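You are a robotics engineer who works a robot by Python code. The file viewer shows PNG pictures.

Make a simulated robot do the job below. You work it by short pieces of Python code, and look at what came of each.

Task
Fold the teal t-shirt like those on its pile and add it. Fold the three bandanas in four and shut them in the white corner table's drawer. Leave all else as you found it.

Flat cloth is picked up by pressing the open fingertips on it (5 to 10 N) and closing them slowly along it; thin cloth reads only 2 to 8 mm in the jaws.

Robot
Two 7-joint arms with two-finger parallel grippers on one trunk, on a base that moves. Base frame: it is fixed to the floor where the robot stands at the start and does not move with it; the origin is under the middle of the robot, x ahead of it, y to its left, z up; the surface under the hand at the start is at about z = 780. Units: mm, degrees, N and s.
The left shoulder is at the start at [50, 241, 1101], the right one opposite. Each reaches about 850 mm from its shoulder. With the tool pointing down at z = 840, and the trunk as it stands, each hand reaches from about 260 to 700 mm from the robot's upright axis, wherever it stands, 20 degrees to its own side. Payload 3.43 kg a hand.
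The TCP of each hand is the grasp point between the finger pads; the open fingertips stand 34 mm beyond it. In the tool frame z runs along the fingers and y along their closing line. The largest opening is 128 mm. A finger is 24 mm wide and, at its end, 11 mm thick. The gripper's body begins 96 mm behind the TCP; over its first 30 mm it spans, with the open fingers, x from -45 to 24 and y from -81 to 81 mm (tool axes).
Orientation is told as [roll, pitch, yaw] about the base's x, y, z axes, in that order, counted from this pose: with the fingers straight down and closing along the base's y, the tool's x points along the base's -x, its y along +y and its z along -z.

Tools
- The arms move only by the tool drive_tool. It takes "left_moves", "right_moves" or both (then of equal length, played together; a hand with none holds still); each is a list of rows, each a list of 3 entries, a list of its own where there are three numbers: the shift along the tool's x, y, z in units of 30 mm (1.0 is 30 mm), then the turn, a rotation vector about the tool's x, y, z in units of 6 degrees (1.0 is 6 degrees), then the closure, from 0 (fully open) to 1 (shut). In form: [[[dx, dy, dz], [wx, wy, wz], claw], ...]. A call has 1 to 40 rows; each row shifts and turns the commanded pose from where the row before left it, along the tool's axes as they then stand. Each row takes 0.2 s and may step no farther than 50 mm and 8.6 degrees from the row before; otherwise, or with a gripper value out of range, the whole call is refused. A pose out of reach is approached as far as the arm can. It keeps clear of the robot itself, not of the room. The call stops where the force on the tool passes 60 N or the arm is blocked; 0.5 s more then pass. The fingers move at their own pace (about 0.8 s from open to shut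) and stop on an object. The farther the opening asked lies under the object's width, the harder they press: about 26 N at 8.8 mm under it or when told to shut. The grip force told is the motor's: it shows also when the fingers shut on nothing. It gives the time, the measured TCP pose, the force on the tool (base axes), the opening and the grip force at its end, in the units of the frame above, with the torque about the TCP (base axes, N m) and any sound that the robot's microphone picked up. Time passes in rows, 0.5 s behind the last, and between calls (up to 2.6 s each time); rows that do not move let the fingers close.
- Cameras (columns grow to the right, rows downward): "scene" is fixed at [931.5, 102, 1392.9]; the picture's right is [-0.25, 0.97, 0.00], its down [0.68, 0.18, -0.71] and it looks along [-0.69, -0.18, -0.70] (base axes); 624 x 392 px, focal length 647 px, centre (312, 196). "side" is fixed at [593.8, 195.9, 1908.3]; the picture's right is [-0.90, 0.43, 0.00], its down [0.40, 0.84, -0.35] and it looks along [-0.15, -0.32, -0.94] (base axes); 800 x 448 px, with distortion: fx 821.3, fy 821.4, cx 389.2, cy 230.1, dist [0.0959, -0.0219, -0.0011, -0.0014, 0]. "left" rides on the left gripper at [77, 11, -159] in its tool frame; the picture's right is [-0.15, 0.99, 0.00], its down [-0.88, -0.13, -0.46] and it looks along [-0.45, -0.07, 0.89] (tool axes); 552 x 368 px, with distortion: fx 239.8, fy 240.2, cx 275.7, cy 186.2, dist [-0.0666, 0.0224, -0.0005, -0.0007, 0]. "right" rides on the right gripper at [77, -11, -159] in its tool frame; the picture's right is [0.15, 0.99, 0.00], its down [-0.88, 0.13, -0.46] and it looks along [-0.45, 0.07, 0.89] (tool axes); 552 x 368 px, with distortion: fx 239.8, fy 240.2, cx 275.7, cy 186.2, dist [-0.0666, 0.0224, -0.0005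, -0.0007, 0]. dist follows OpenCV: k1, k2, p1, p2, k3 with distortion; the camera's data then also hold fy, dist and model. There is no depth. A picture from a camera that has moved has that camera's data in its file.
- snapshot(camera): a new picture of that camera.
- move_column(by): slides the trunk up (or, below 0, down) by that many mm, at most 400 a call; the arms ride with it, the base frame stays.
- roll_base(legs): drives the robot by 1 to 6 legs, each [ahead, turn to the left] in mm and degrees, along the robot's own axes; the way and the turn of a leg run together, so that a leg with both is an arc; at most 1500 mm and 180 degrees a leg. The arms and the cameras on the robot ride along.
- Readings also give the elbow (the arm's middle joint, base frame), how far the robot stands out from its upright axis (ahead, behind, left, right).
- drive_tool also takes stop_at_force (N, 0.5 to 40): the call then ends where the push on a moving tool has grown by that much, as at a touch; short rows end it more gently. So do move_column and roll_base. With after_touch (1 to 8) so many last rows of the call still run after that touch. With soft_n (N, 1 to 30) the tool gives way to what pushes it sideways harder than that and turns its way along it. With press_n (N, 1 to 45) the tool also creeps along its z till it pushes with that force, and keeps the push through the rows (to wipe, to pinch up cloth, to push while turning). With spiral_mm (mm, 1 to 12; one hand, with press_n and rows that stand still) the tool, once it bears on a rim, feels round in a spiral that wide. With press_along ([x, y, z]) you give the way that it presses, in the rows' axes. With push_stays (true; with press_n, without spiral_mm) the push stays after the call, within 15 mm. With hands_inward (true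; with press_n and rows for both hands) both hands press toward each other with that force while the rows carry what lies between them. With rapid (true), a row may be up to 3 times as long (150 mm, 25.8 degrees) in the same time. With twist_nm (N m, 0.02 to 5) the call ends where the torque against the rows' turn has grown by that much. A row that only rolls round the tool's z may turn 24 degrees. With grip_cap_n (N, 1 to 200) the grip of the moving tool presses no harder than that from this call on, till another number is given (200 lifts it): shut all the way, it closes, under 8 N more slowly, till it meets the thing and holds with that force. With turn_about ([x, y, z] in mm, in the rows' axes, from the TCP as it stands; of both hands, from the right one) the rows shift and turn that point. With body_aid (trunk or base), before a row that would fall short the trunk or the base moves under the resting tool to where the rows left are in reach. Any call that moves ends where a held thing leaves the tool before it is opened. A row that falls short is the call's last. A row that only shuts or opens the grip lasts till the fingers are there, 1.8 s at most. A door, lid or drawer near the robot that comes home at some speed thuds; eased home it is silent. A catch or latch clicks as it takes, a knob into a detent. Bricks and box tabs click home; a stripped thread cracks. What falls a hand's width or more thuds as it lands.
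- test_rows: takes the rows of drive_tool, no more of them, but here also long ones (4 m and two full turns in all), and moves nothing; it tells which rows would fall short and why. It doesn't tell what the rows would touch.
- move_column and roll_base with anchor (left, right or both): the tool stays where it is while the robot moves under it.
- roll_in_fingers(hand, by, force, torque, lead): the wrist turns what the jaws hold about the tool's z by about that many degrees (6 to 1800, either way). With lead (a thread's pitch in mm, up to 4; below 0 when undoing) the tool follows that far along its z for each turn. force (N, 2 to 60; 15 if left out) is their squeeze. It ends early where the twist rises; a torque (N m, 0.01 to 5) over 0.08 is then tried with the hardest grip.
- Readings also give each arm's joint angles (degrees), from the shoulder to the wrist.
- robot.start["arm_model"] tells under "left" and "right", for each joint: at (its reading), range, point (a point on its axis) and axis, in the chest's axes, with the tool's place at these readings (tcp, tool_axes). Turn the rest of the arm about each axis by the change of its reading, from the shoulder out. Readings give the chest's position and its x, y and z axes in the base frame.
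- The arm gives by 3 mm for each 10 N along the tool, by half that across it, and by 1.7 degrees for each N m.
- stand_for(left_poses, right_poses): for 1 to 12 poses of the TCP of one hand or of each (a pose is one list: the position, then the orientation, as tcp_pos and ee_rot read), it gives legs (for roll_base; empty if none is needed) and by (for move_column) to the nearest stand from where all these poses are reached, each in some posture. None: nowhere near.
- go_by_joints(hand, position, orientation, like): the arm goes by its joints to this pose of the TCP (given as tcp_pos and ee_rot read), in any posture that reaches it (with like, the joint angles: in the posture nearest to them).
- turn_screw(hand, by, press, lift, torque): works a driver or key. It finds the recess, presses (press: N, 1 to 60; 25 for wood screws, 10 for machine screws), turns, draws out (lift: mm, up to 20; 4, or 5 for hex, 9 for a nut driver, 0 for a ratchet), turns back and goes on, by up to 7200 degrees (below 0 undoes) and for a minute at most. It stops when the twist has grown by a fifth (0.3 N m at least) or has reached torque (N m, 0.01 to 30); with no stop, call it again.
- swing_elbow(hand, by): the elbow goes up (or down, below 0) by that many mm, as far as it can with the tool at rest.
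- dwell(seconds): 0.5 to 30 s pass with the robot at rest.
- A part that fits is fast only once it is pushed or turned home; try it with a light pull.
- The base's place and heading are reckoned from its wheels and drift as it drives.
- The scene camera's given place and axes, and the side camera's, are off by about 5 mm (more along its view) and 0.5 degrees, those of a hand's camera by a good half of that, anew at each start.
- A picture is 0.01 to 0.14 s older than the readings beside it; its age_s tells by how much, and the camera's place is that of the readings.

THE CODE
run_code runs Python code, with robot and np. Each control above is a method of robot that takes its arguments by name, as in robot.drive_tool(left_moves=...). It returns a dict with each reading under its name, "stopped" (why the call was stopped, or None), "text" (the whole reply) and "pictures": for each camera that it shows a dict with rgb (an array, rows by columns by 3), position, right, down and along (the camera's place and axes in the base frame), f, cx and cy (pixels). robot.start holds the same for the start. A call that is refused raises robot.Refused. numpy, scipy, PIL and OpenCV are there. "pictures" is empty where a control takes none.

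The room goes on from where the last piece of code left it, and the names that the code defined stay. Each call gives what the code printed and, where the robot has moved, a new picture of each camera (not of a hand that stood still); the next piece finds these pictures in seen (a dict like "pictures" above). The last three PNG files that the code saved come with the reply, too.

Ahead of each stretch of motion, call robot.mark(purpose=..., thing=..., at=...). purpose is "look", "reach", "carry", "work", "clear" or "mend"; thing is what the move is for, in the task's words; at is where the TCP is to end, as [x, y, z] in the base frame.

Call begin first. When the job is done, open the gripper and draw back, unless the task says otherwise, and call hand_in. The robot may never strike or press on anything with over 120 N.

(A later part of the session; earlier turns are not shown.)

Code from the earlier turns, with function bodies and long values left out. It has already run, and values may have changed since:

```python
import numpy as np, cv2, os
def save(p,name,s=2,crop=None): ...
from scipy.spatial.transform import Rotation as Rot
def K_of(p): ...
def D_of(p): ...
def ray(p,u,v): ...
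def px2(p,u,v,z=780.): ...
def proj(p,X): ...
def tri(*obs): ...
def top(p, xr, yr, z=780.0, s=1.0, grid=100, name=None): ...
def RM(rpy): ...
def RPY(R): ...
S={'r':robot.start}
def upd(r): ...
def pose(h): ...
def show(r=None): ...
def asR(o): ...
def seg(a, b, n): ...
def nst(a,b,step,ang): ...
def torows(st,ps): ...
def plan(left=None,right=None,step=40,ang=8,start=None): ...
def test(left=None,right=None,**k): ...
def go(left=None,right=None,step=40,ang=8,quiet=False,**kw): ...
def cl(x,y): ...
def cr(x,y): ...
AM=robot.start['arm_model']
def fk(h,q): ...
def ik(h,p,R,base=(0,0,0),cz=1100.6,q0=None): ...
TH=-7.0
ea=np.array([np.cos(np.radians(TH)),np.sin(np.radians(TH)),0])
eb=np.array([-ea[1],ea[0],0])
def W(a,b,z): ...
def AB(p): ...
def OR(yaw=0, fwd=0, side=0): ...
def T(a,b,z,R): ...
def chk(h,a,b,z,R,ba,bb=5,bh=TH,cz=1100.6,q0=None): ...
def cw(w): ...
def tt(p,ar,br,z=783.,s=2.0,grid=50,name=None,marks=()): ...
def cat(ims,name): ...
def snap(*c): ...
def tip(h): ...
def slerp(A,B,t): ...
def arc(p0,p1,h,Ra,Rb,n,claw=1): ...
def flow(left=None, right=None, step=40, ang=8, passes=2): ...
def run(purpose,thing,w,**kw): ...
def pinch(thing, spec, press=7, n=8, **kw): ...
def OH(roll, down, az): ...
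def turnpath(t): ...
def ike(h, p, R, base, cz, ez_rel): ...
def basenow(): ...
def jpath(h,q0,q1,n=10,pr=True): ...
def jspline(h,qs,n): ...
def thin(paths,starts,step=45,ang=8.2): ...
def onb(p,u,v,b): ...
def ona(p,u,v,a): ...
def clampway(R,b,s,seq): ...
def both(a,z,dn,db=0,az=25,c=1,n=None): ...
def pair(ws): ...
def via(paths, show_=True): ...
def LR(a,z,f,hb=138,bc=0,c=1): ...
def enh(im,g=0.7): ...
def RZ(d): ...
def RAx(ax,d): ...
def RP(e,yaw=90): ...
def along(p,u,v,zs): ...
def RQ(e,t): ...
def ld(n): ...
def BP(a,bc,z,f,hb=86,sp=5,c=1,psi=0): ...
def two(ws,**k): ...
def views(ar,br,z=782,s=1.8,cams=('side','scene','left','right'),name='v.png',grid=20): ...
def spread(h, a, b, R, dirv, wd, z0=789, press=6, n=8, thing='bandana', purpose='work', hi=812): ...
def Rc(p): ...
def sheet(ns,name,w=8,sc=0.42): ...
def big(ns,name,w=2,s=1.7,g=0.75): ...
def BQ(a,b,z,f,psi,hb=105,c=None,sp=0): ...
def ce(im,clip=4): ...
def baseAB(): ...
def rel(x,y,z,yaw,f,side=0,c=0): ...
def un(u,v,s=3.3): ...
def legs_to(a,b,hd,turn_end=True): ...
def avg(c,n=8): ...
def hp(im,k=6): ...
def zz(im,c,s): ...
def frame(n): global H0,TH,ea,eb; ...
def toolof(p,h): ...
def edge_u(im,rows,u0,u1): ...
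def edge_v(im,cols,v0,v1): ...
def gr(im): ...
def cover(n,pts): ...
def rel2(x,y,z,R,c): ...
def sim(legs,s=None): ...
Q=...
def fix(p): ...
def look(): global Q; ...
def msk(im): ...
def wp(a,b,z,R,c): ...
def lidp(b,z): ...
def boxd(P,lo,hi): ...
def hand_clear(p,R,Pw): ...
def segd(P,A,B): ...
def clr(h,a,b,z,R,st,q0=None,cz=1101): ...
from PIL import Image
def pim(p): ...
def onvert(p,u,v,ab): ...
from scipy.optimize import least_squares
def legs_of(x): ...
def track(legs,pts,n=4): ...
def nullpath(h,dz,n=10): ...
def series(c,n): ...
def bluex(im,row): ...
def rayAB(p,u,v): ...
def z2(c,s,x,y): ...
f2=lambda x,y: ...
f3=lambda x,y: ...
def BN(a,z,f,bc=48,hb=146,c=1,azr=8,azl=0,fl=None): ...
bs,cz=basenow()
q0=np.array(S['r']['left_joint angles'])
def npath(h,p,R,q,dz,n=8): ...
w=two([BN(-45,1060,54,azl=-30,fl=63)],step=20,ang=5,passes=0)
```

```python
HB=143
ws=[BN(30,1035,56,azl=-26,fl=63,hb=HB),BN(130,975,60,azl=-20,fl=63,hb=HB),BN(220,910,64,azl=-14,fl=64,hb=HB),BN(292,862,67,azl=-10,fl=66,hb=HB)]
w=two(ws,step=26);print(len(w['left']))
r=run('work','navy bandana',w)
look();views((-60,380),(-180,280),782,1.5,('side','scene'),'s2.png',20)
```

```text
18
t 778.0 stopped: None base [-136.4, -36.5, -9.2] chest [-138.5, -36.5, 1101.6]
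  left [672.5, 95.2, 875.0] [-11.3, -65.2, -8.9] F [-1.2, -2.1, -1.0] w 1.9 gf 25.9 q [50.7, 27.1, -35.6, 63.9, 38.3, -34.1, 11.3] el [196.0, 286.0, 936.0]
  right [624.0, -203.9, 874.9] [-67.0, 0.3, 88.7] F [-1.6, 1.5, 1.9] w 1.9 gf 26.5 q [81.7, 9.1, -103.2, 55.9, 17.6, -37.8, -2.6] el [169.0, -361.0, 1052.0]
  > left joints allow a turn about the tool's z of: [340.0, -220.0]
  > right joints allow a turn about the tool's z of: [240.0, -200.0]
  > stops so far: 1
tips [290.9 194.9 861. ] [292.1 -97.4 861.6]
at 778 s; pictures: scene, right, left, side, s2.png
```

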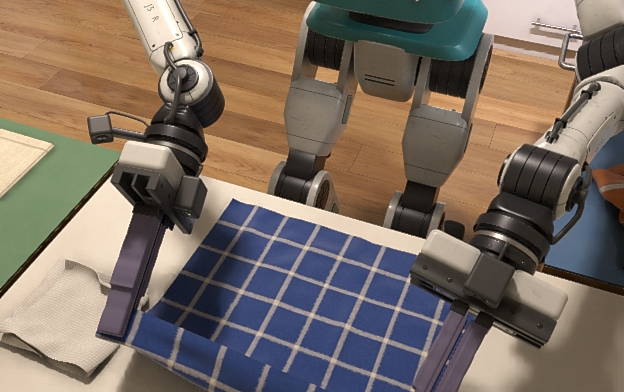

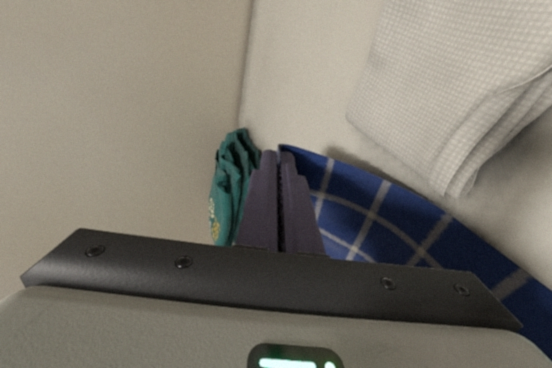

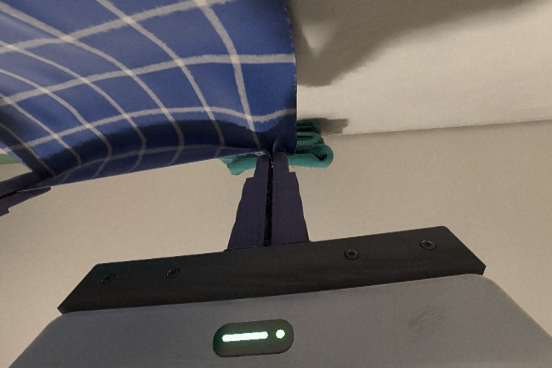

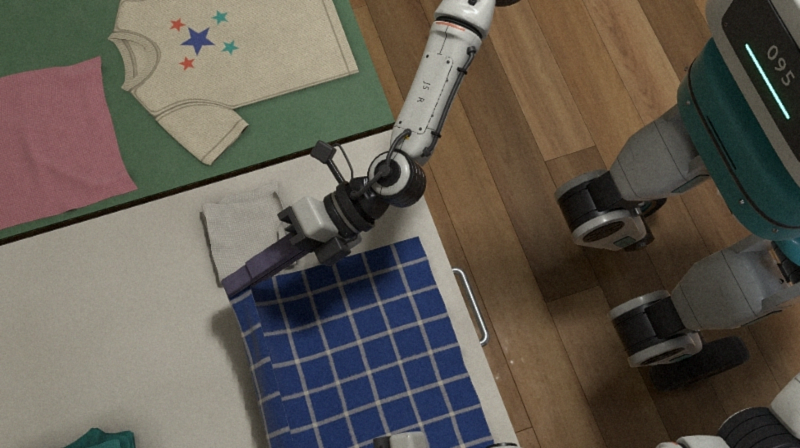

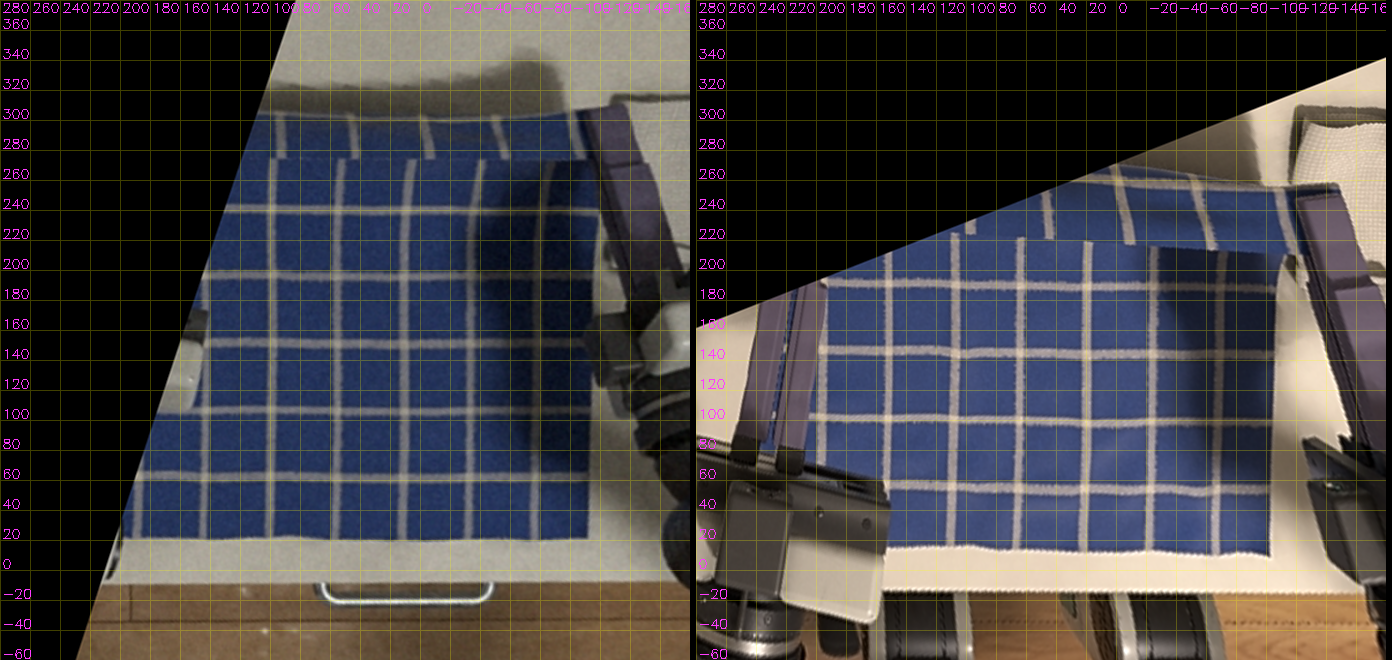

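```python
print(tip('left'),tip('right'))
dl=np.array([0,0,0.])
ws=[BN(215,888,63,azl=-8,fl=60,hb=HB,azr=6),BN(130,878,60,azl=-4,fl=54,hb=HB,azr=4),BN(68,832,57,azl=0,fl=48,hb=HB,azr=1),BN(44,802,55,azl=0,fl=46,hb=HB,azr=0)]
w=two(ws,step=20);print(len(w['left']))
r=run('work','navy bandana',w)
look();views((-60,280),(-180,280),785,1.8,('side','scene'),'s1.png',20)
cat([zz(enh(Q['left']['rgb'],0.6),(150,60,400,260),3.4),zz(enh(Q['right']['rgb'],0.6),(150,60,400,260),3.4)],'s3.png')
```

```text
[290.9 194.9 861. ] [292.1 -97.4 861.6]
16
t 781.9 stopped: None base [-136.4, -36.5, -9.2] chest [-138.3, -36.5, 1100.0]
  left [433.5, 126.0, 824.6] [-7.0, -45.8, -4.0] F [0.8, -1.7, 0.0] w 1.9 gf 25.9 q [22.7, 45.4, -29.9, 120.3, 24.8, -73.1, 46.1] el [85.0, 388.0, 899.0]
  right [383.5, -157.8, 821.9] [-55.1, -0.1, 80.6] F [0.8, 0.8, 0.7] w 1.9 gf 25.9 q [80.2, 19.0, -107.2, 109.8, 18.7, -84.7, 15.6] el [149.0, -411.0, 1043.0]
  > left joints allow a turn about the tool's z of: [280.0, -140.0]
  > right joints allow a turn about the tool's z of: [220.0, -230.0]
  > stops so far: 1
tips [ 44.2 191.2 801.1] [ 44.2 -95.1 802.4]
at 782 s; pictures: scene, right, left, side, s1.png, s3.png
```

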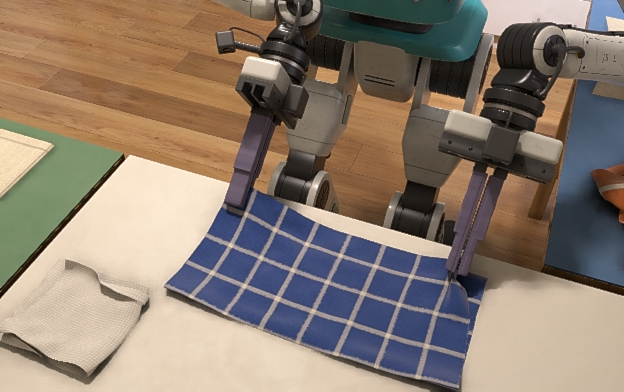

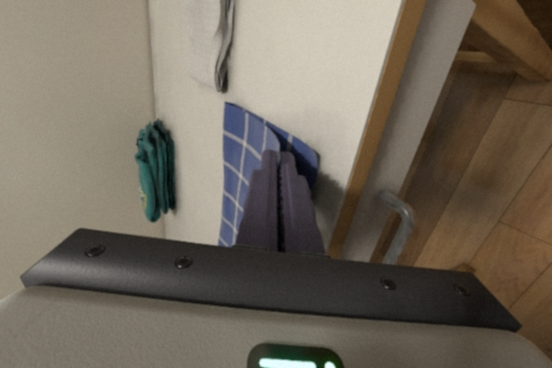

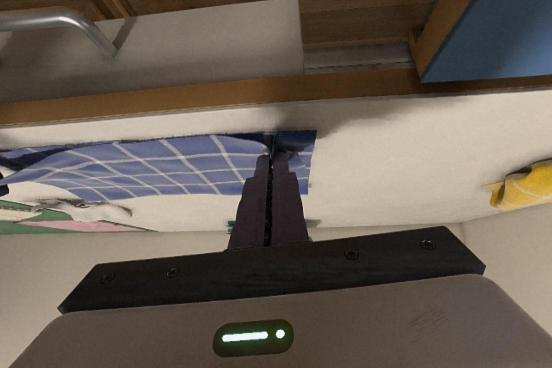

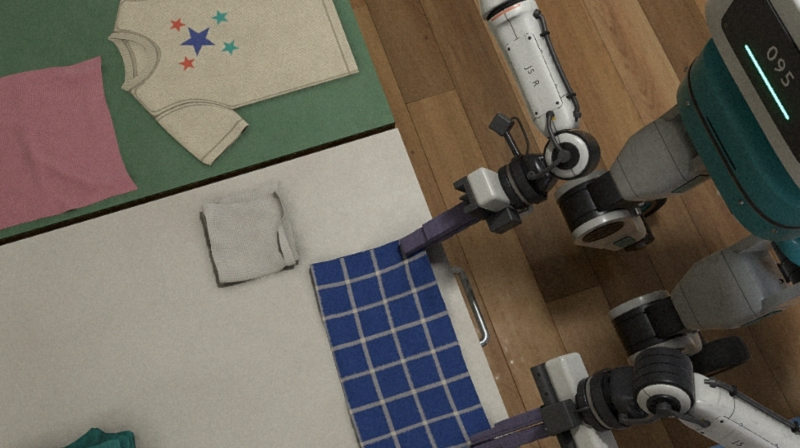

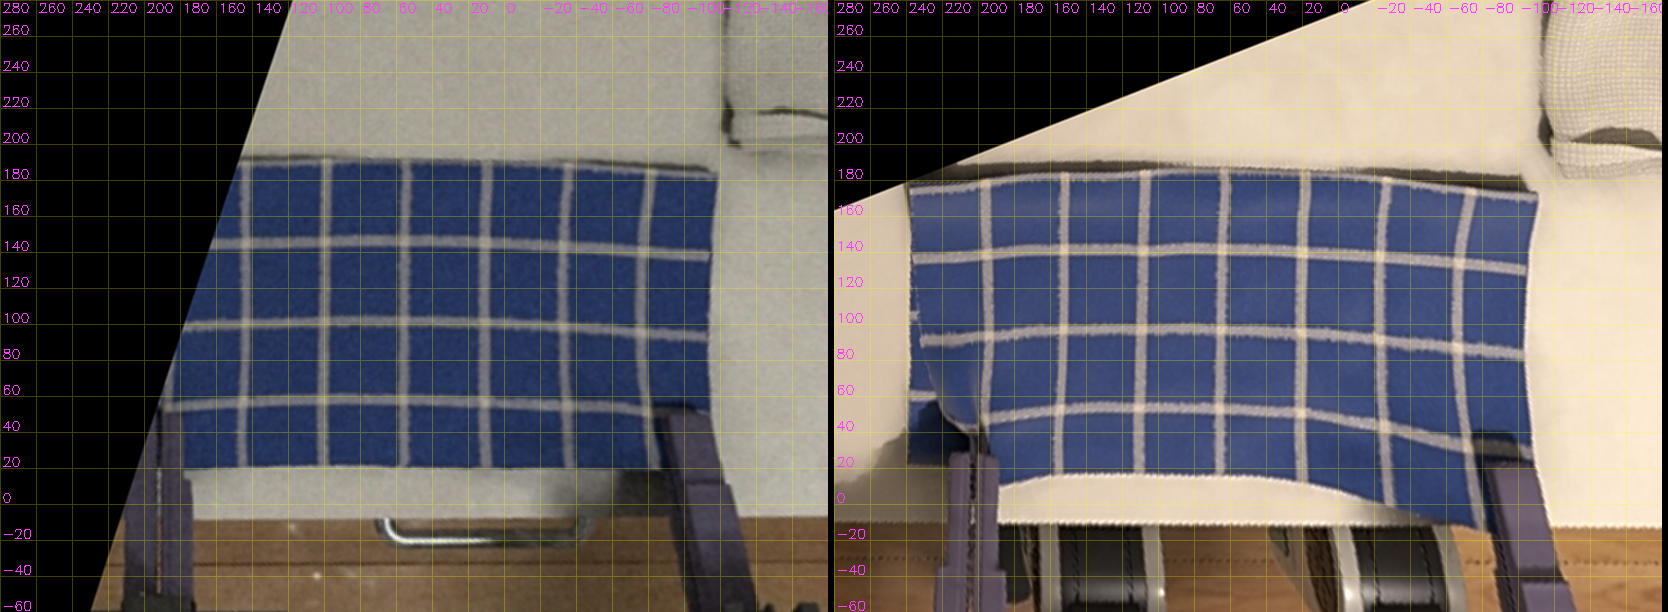

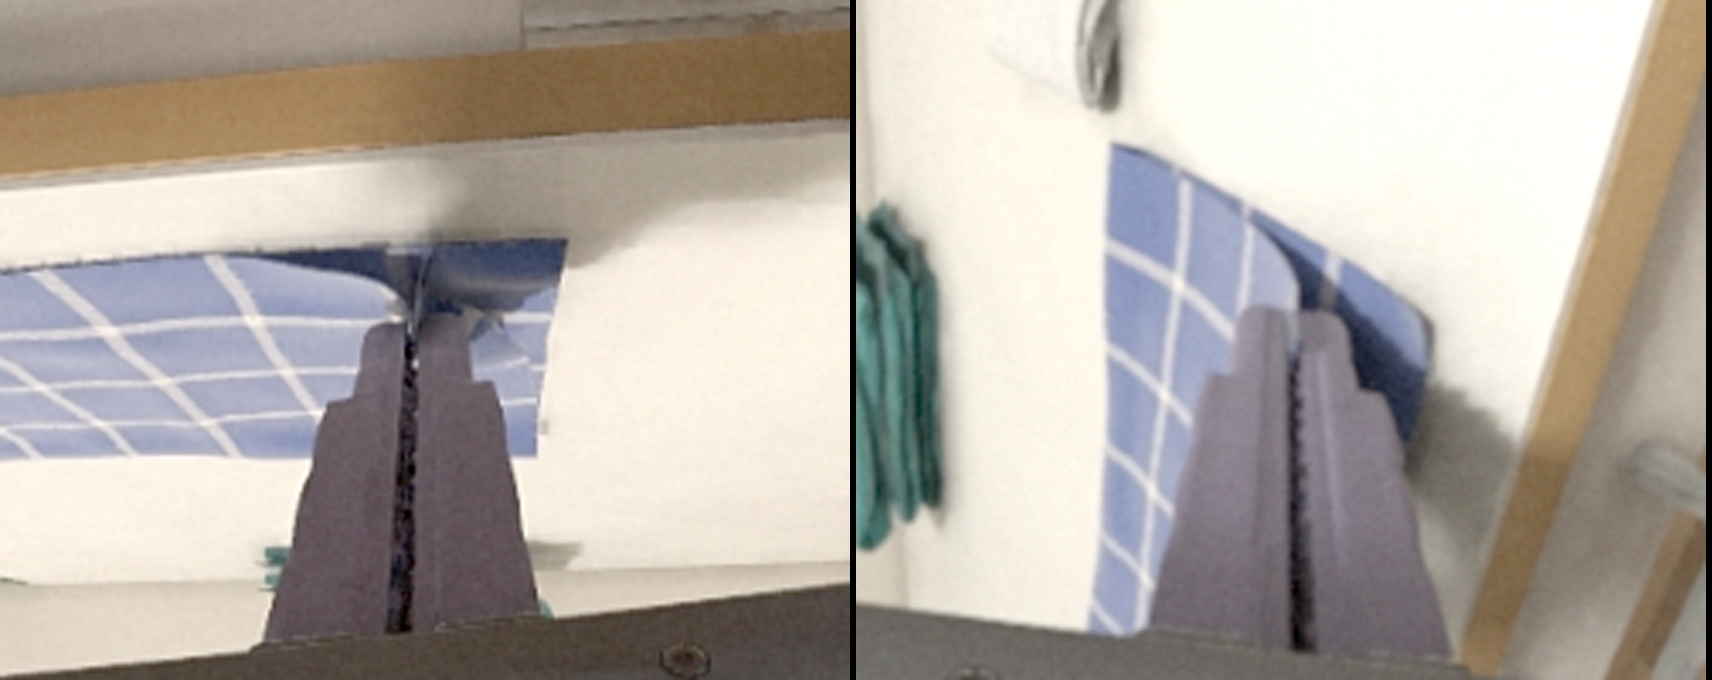

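```python
Rl_=OR(0,46,-5);Rr_=OR(90,55)
wl=[wp(44,193,793,Rl_,1),wp(44,207,793,Rl_,cw(30))+(4,),wp(44,209,794,Rl_,cw(32))+(2,),wp(36,215,835,OR(-6,42,-5),cw(32))]
wr=[wp(44,-95,799,Rr_,1),wp(43,-96,800,Rr_,cw(14))+(4,),wp(41,-102,800,Rr_,cw(16))+(2,),wp(20,-140,812,Rr_,cw(18))]
r=run('clear','navy bandana',dict(left=wl,right=wr),step=14)
look();views((-60,280),(-180,280),785,1.8,('side','scene'),'s2.png',20)
cat([zz(enh(Q['left']['rgb'],0.6),(0,0,552,368),1.6),zz(enh(Q['right']['rgb'],0.6),(0,0,552,368),1.6)],'s4.png')
```

```text
t 784.6 stopped: None base [-136.4, -36.5, -9.2] chest [-138.4, -36.5, 1099.1]
  left [430.1, 150.7, 860.2] [-1.3, -42.5, -12.9] F [-0.5, -0.1, -2.1] w 32.6 gf 0.0 q [28.0, 51.3, -27.4, 121.6, 37.3, -77.9, 38.2] el [96.0, 409.0, 930.0]
  right [352.9, -198.5, 832.1] [-54.6, 0.0, 80.6] F [-0.4, 0.6, 0.0] w 16.6 gf 0.1 q [82.4, 27.7, -108.9, 120.2, 18.0, -86.0, 16.3] el [128.0, -453.0, 1055.0]
  > left joints allow a turn about the tool's z of: [230.0, -200.0]
  > right joints allow a turn about the tool's z of: [230.0, -230.0]
  > stops so far: 1
tips [ 35.3 214.7 835.1] [  20.4 -140.2  812.4]
at 785 s; pictures: scene, right, left, side, s2.png, s4.png
```

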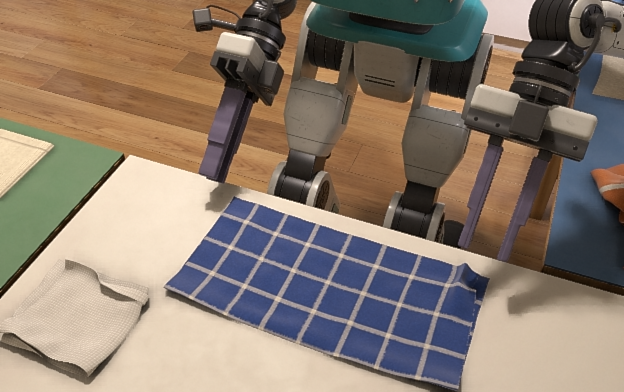

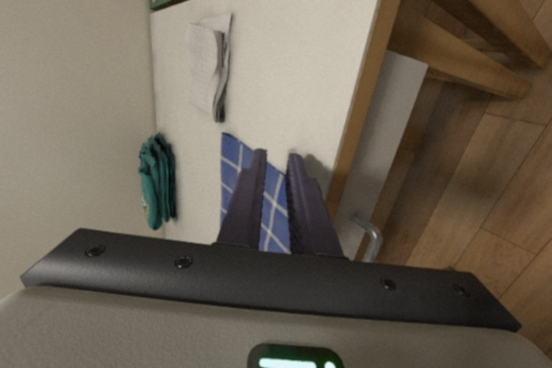

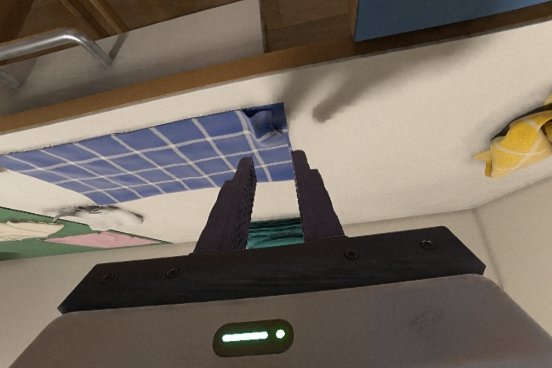

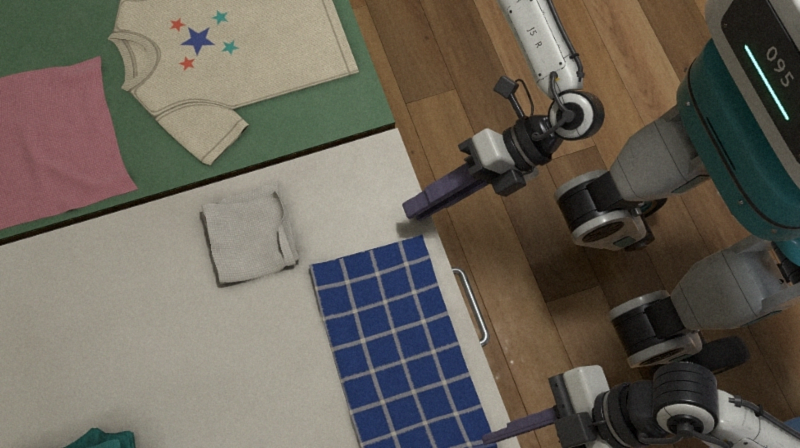

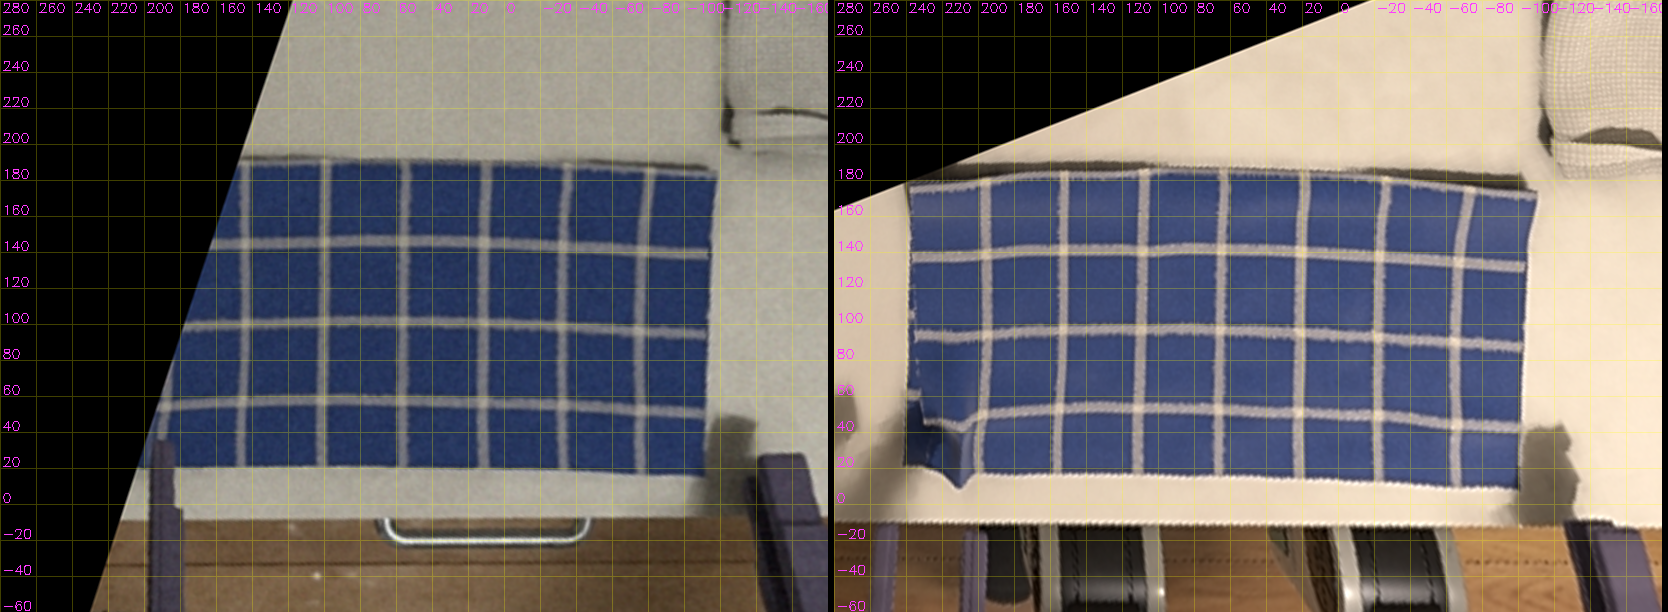

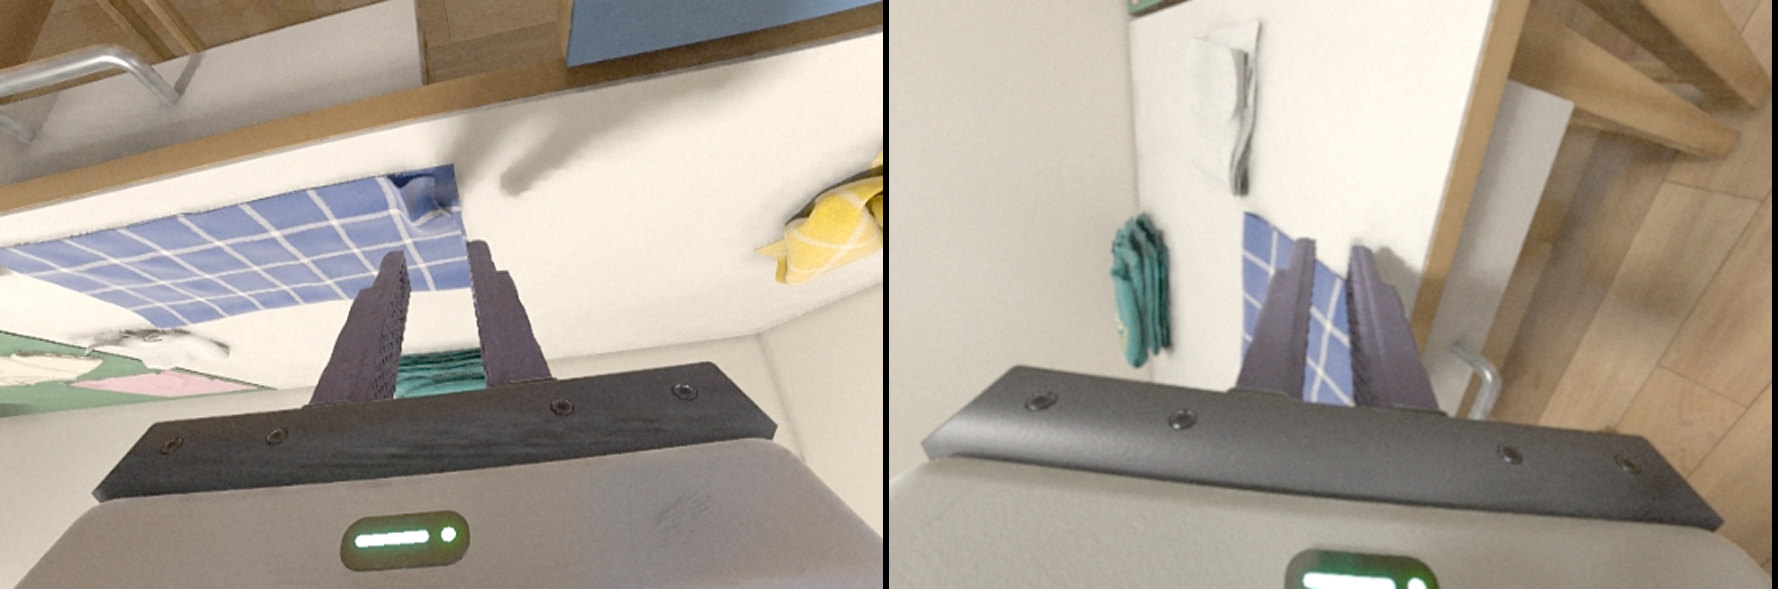

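```python
X,e=tri((Q['left'],72,35),(Q['side'],485,342));print('left bend',AB(X).round(),e)
X,e=tri((Q['right'],(1490-889)/1.6,372/1.6),(Q['side'],461,271));print('right bend',AB(X).round(),e)
print('front face corners',along(Q['left'],418/1.6,0/1.6,[660,757]),along(Q['right'],(1572-889)/1.6,101/1.6,[650,660]))
bar=np.array([-33,-5,706.])
def HP(f,pull=0,b=-5,deep=18,c=cw(26),side=0):
    R=OR(-90,f,side);d=np.array([R[:,2]@ea,R[:,2]@eb,R[2,2]]);t=bar+[-pull,b-bar[1],0]+deep*d;return wp(*t,R,c)
w=flow(left=[wp(-20,150,850,OR(-45,32,-3),cw(28)),HP(20,deep=-85,b=15),HP(20,deep=-30),HP(20)],step=30)
print(len(w['left']))
for f,pull,side in[(8,200,0),(4,240,0),(4,260,0),(0,260,0)]:
    m=plan(w['left']+[HP(14,100),HP(f,pull,side=side)],None,48,8.4);print(f,pull,robot.test_rows(**m)['text'][:200])
```

```text
left bend [-33.  50. 706.] [np.float64(4.110204771912408), np.float64(4.110204771912345)]
right bend [-35. -65. 696.] [np.float64(1.0002833206349737), np.float64(1.0002833206350823)]
front face corners [[6.0, 220.0, 660.0], [-51.0, 228.0, 757.0]] [[1.0, -244.0, 650.0], [-3.0, -243.0, 660.0]]
16
8 200 every row is in reach
4 240 every row is in reach
4 260 every row is in reach
0 260 every row is in reach
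at 785 s; pictures: scene, side
```

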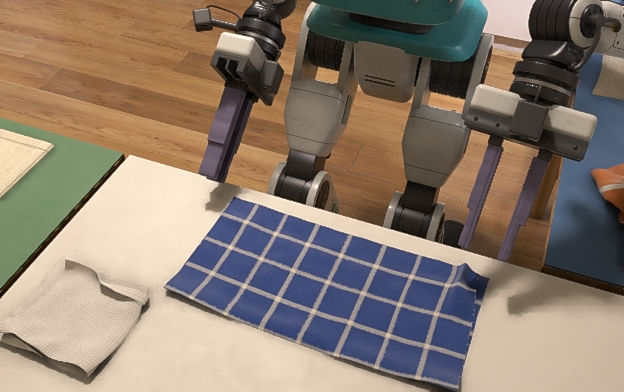

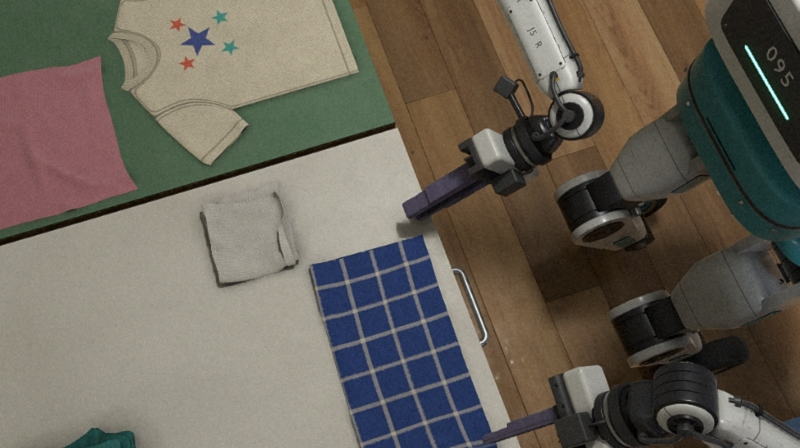

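```python
bar=np.array([-33.5,-8,705.])
def HP(f,pull=0,b=-8,deep=18,c=cw(26),side=0):
    R=OR(-90,f,side);d=np.array([R[:,2]@ea,R[:,2]@eb,R[2,2]]);t=bar+[-pull,b-bar[1],0]+deep*d;return wp(*t,R,c)
pr,Rr_=pose('right');Rr2=OR(0,38)
wl=[wp(-20,140,850,OR(-48,32,-3),cw(28)),HP(20,deep=-90,b=5),HP(20,deep=-35),HP(20)]
wr=[wp(25,-160,850,slerp(Rr_,Rr2,0.45),cw(30)),wp(35,-175,865,slerp(Rr_,Rr2,0.85),cw(44)),wp(38,-178,868,slerp(Rr_,Rr2,0.95),cw(48)),wp(40,-180,870,Rr2,cw(50))]
w=flow(left=wl,right=wr,step=28,passes=1)
r=run('reach',"white corner table's drawer",w,stop_at_force=None) if False else run('reach',"white corner table's drawer",w)
look();Image.fromarray(zz(enh(Q['left']['rgb'],0.6),(150,60,400,260),4)).save('s1.png')
```

```text
t 788.6 stopped: None base [-136.4, -36.5, -9.2] chest [-138.3, -36.5, 1099.9]
  left [343.0, -62.7, 720.0] [19.9, 0.0, -99.5] F [-0.7, -0.7, 0.3] w 26.6 gf 0.0 q [51.3, 20.0, -72.8, 98.8, 35.7, -89.9, -20.4] el [197.0, 243.0, 918.0]
  right [372.5, -241.9, 896.4] [-0.1, -38.3, -9.2] F [-0.8, 2.1, -0.4] w 49.6 gf 0.0 q [70.3, 34.4, -71.1, 114.9, 41.1, -92.3, 71.2] el [97.0, -481.0, 1016.0]
  > left joints allow a turn about the tool's z of: [190.0, -180.0]
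  > right joints allow a turn about the tool's z of: [160.0, -280.0]
  > stops so far: 1
tips [-27.5  -7.8 688. ] [  40.1 -179.9  869.7]
at 789 s; pictures: scene, right, left, side, s1.png
```

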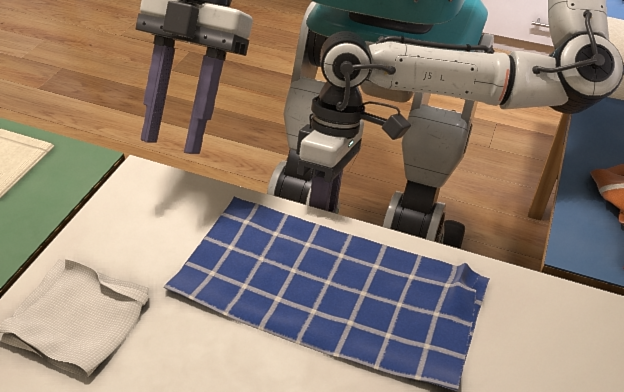

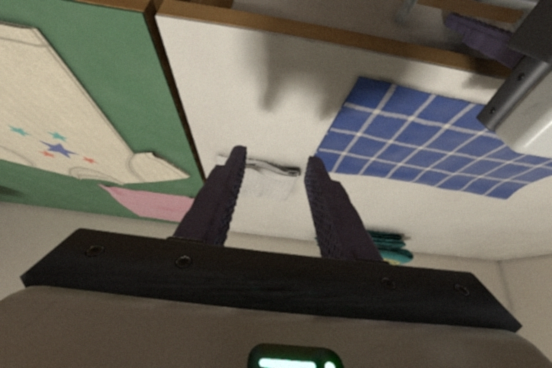

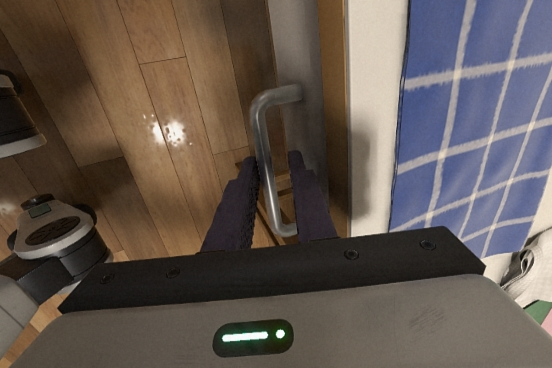

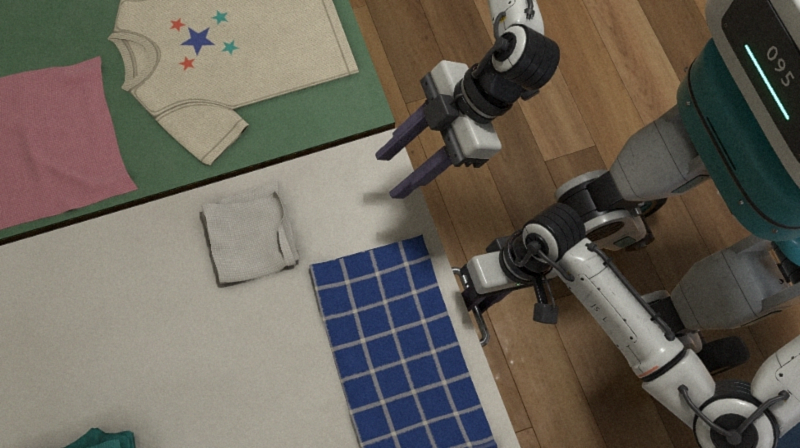

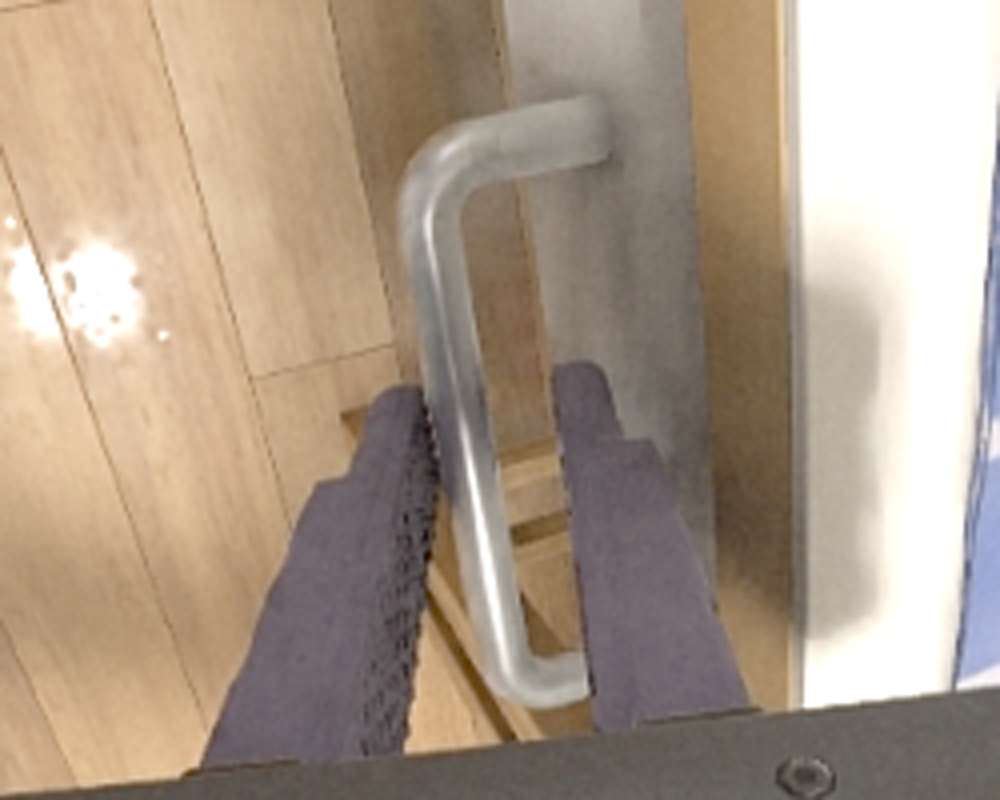

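```python
robot.mark(purpose='work',thing="white corner table's drawer",at=[float(v) for v in HP(4,262)[0]])
bar=np.array([-35.5,-8,705.])
r=go(left=[HP(20,c=1)+(3,),(None,None,1,1)],quiet=True);print(r['left_grip_width'],r['left_ft_force'])
r=go(left=[HP(20,60,c=1),HP(13,170,c=1),HP(4,262,c=1)],step=20,soft_n=8,stop_at_force=30);print(tip('left'))
look();views((-320,220),(-260,280),672,1.5,('side','scene'),'s2.png',20)
```

```text
11.8 [-1.9, 0.1, 0.0]
t 800.1 stopped: None base [-136.4, -36.5, -9.2] chest [-137.8, -36.6, 1099.9]
  left [95.5, -21.7, 720.9] [5.6, 0.0, -98.8] F [11.0, -1.9, -2.6] w 11.8 gf 25.9 q [34.4, 21.4, -79.6, 132.2, 35.1, -112.4, 3.9] el [133.0, 260.0, 858.0]
  right [372.9, -241.9, 895.9] [-0.1, -38.3, -9.2] F [-0.8, 1.3, -0.3] w 49.6 gf 0.0 q [70.3, 34.4, -71.1, 114.9, 41.0, -92.3, 71.2] el [97.0, -481.0, 1016.0]
  > left joints allow a turn about the tool's z of: [200.0, -40.0]
  > stops so far: 1
[-286.6   -7.3  687.1]
at 800 s; pictures: scene, left, side, s2.png
```

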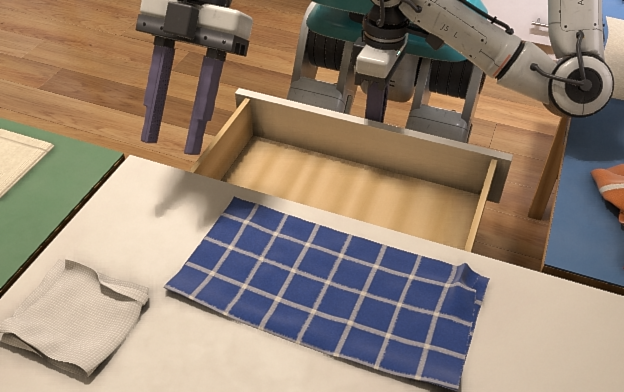

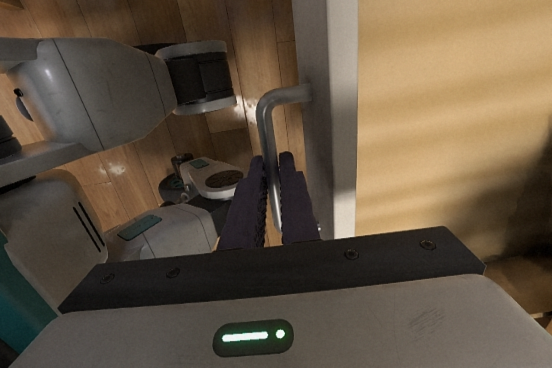

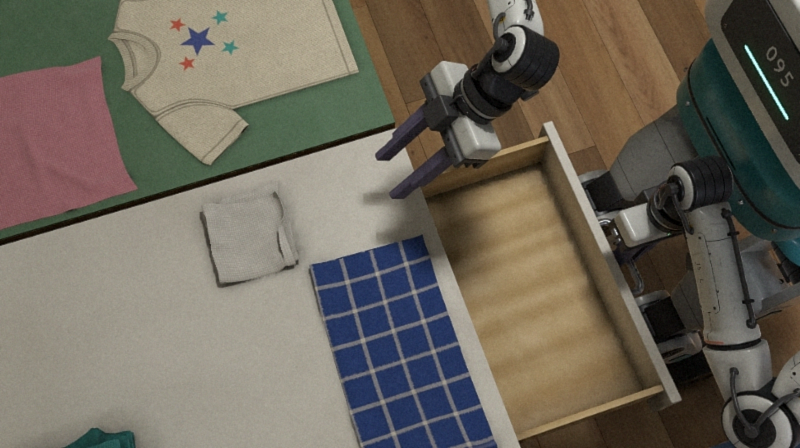

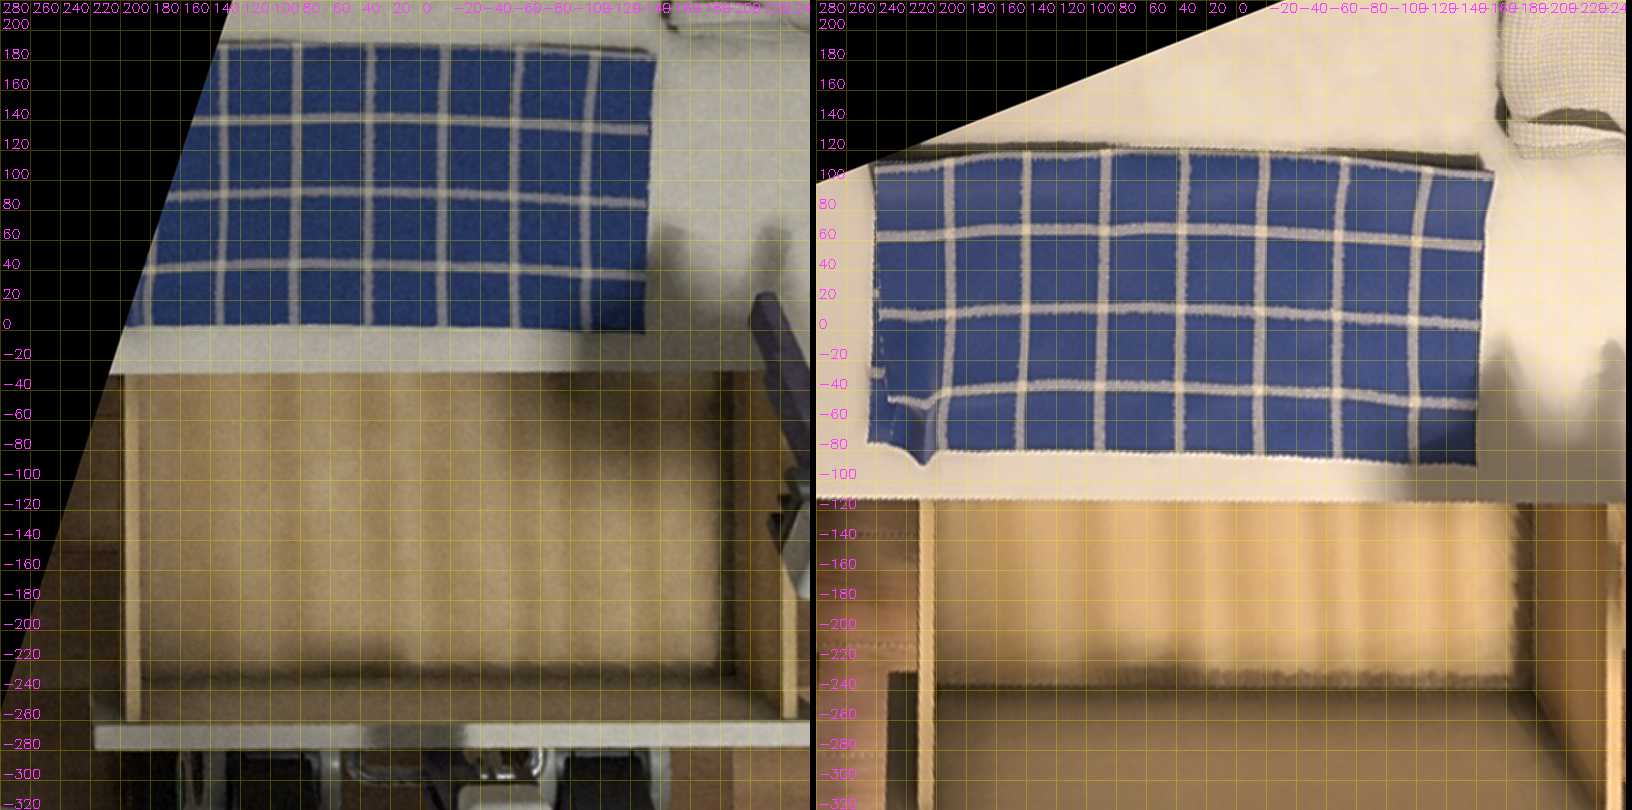

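```python
def TF(g): return RZ(TH)@Rot.from_euler('y',-g,degrees=True).as_matrix()@RZ(-TH)
def PR(a,b,z,psi=0,fl=18,fr=36,g=0,c=1,hs=62.5):
    d=hs*np.array([np.cos(np.radians(psi)),np.sin(np.radians(psi))])
    Rl=TF(g)@RZ(psi)@OR(-180,fl);Rr=TF(g)@RZ(psi)@OR(0,fr)
    return wp(a+d[0],b+d[1],z,Rl,c),wp(a-d[0],b-d[1],z,Rr,c)
pl,Rl_=pose('left');t0=tip('left');pr,Rr_=pose('right');t1=tip('right')
c50=cw(50)
wl=[(pl,Rl_,cw(24),2),wp(t0[0]-1,t0[1],740,OR(-90,4),cw(24)),wp(t0[0],t0[1]+5,800,OR(-92,5),cw(26)),wp(-150,60,860,OR(-115,12),cw(40)),wp(60,85,860,OR(-160,18),c50),PR(103.5,59,830,c=c50)[0]]
wr=[None,None,None,wp(40,-178,870,Rr_,c50),wp(40,-90,860,Rr_,c50),PR(103.5,59,830,c=c50)[1]]
wA=flow(left=wl,right=wr,step=30,passes=1);print(len(wA['left']))
m=plan(wA['left'],wA['right'],48,8.4);print(robot.test_rows(**m)['text'])
ws=[PR(103.5,59,785),PR(103.5,59,940),PR(40,80,960,45,14,30),PR(-25,98,930,90,10,24,10),PR(-28,98,830,90,10,24,12),PR(-170,98,682,90,10,24,22)]
m=plan([wA['left'][i] for i in(3,6,12,-1)]+[x[0] for x in ws],[wA['right'][i] for i in(3,6,12,-1)]+[x[1] for x in ws],400,60);print(len(m['left_moves']),robot.test_rows(**m)['text'])
```

```text
26
every row is in reach
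11 every row is in reach
at 800 s; pictures: scene, side
```

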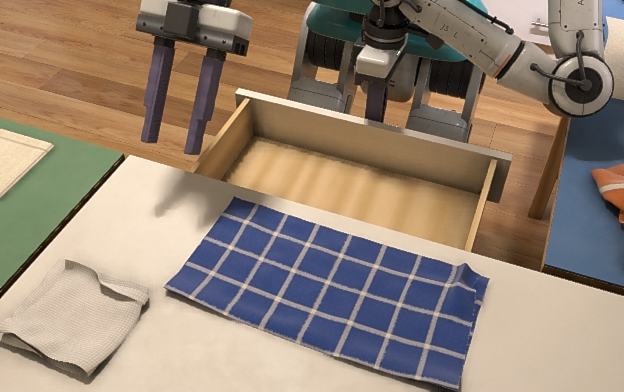

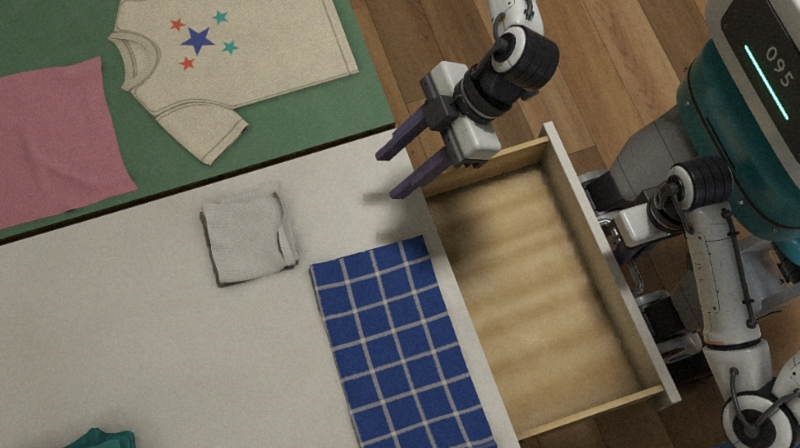

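```python
robot.mark(purpose='clear',thing="white corner table's drawer",at=[float(v) for v in wp(t0[0],t0[1]+5,800,OR(-92,5),0)[0]])
r=go(left=[(pl,Rl_,cw(24),2),(pl,Rl_,cw(24),1),wp(t0[0]-1,t0[1],740,OR(-90,4),cw(24)),wp(t0[0],t0[1]+5,790,OR(-92,5),cw(26))],step=26,quiet=True);print(r['stopped'],tip('left'),r['left_ft_force'])
wl=[wp(-170,50,860,OR(-112,11),cw(38)),wp(40,85,865,OR(-155,18),c50),wp(150,68,845,OR(-176,18),c50),PR(103.5,59,812,c=c50)[0]]
wr=[wp(40,-178,870,Rr_,c50),wp(40,-150,868,Rr_,c50),wp(40,-10,845,OR(0,36),c50),PR(103.5,59,812,c=c50)[1]]
r=run('reach','navy bandana',flow(left=wl,right=wr,step=32,passes=1))
look();cat([zz(enh(Q['left']['rgb'],0.6),(0,0,552,368),1.6),zz(enh(Q['right']['rgb'],0.6),(0,0,552,368),1.6)],'s4.png')
```

```text
None [-292.4   -2.5  790.3] [-0.6, -0.7, 0.2]
t 807.5 stopped: None base [-136.4, -36.5, -9.2] chest [-138.4, -36.6, 1099.3]
  left [545.0, -28.4, 843.1] [-0.1, 18.0, 170.6] F [-0.9, -0.4, 0.0] w 49.9 gf 0.0 q [85.4, 13.1, -87.1, 52.4, 73.6, -74.9, -139.2] el [259.0, 195.0, 1076.0]
  right [412.7, -5.8, 839.4] [-0.2, -35.9, -9.0] F [-0.2, -1.9, 0.8] w 49.6 gf 0.1 q [70.2, -9.0, -79.8, 75.3, 32.1, -90.9, 78.4] el [166.0, -261.0, 1000.0]
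  > left joints allow a turn about the tool's z of: [30.0, -320.0]
  > right joints allow a turn about the tool's z of: [90.0, -270.0]
  > stops so far: 1
tips [165.3  58.8 810.8] [ 40.5  59.6 811.9]
at 807 s; pictures: scene, right, left, side, s4.png
```

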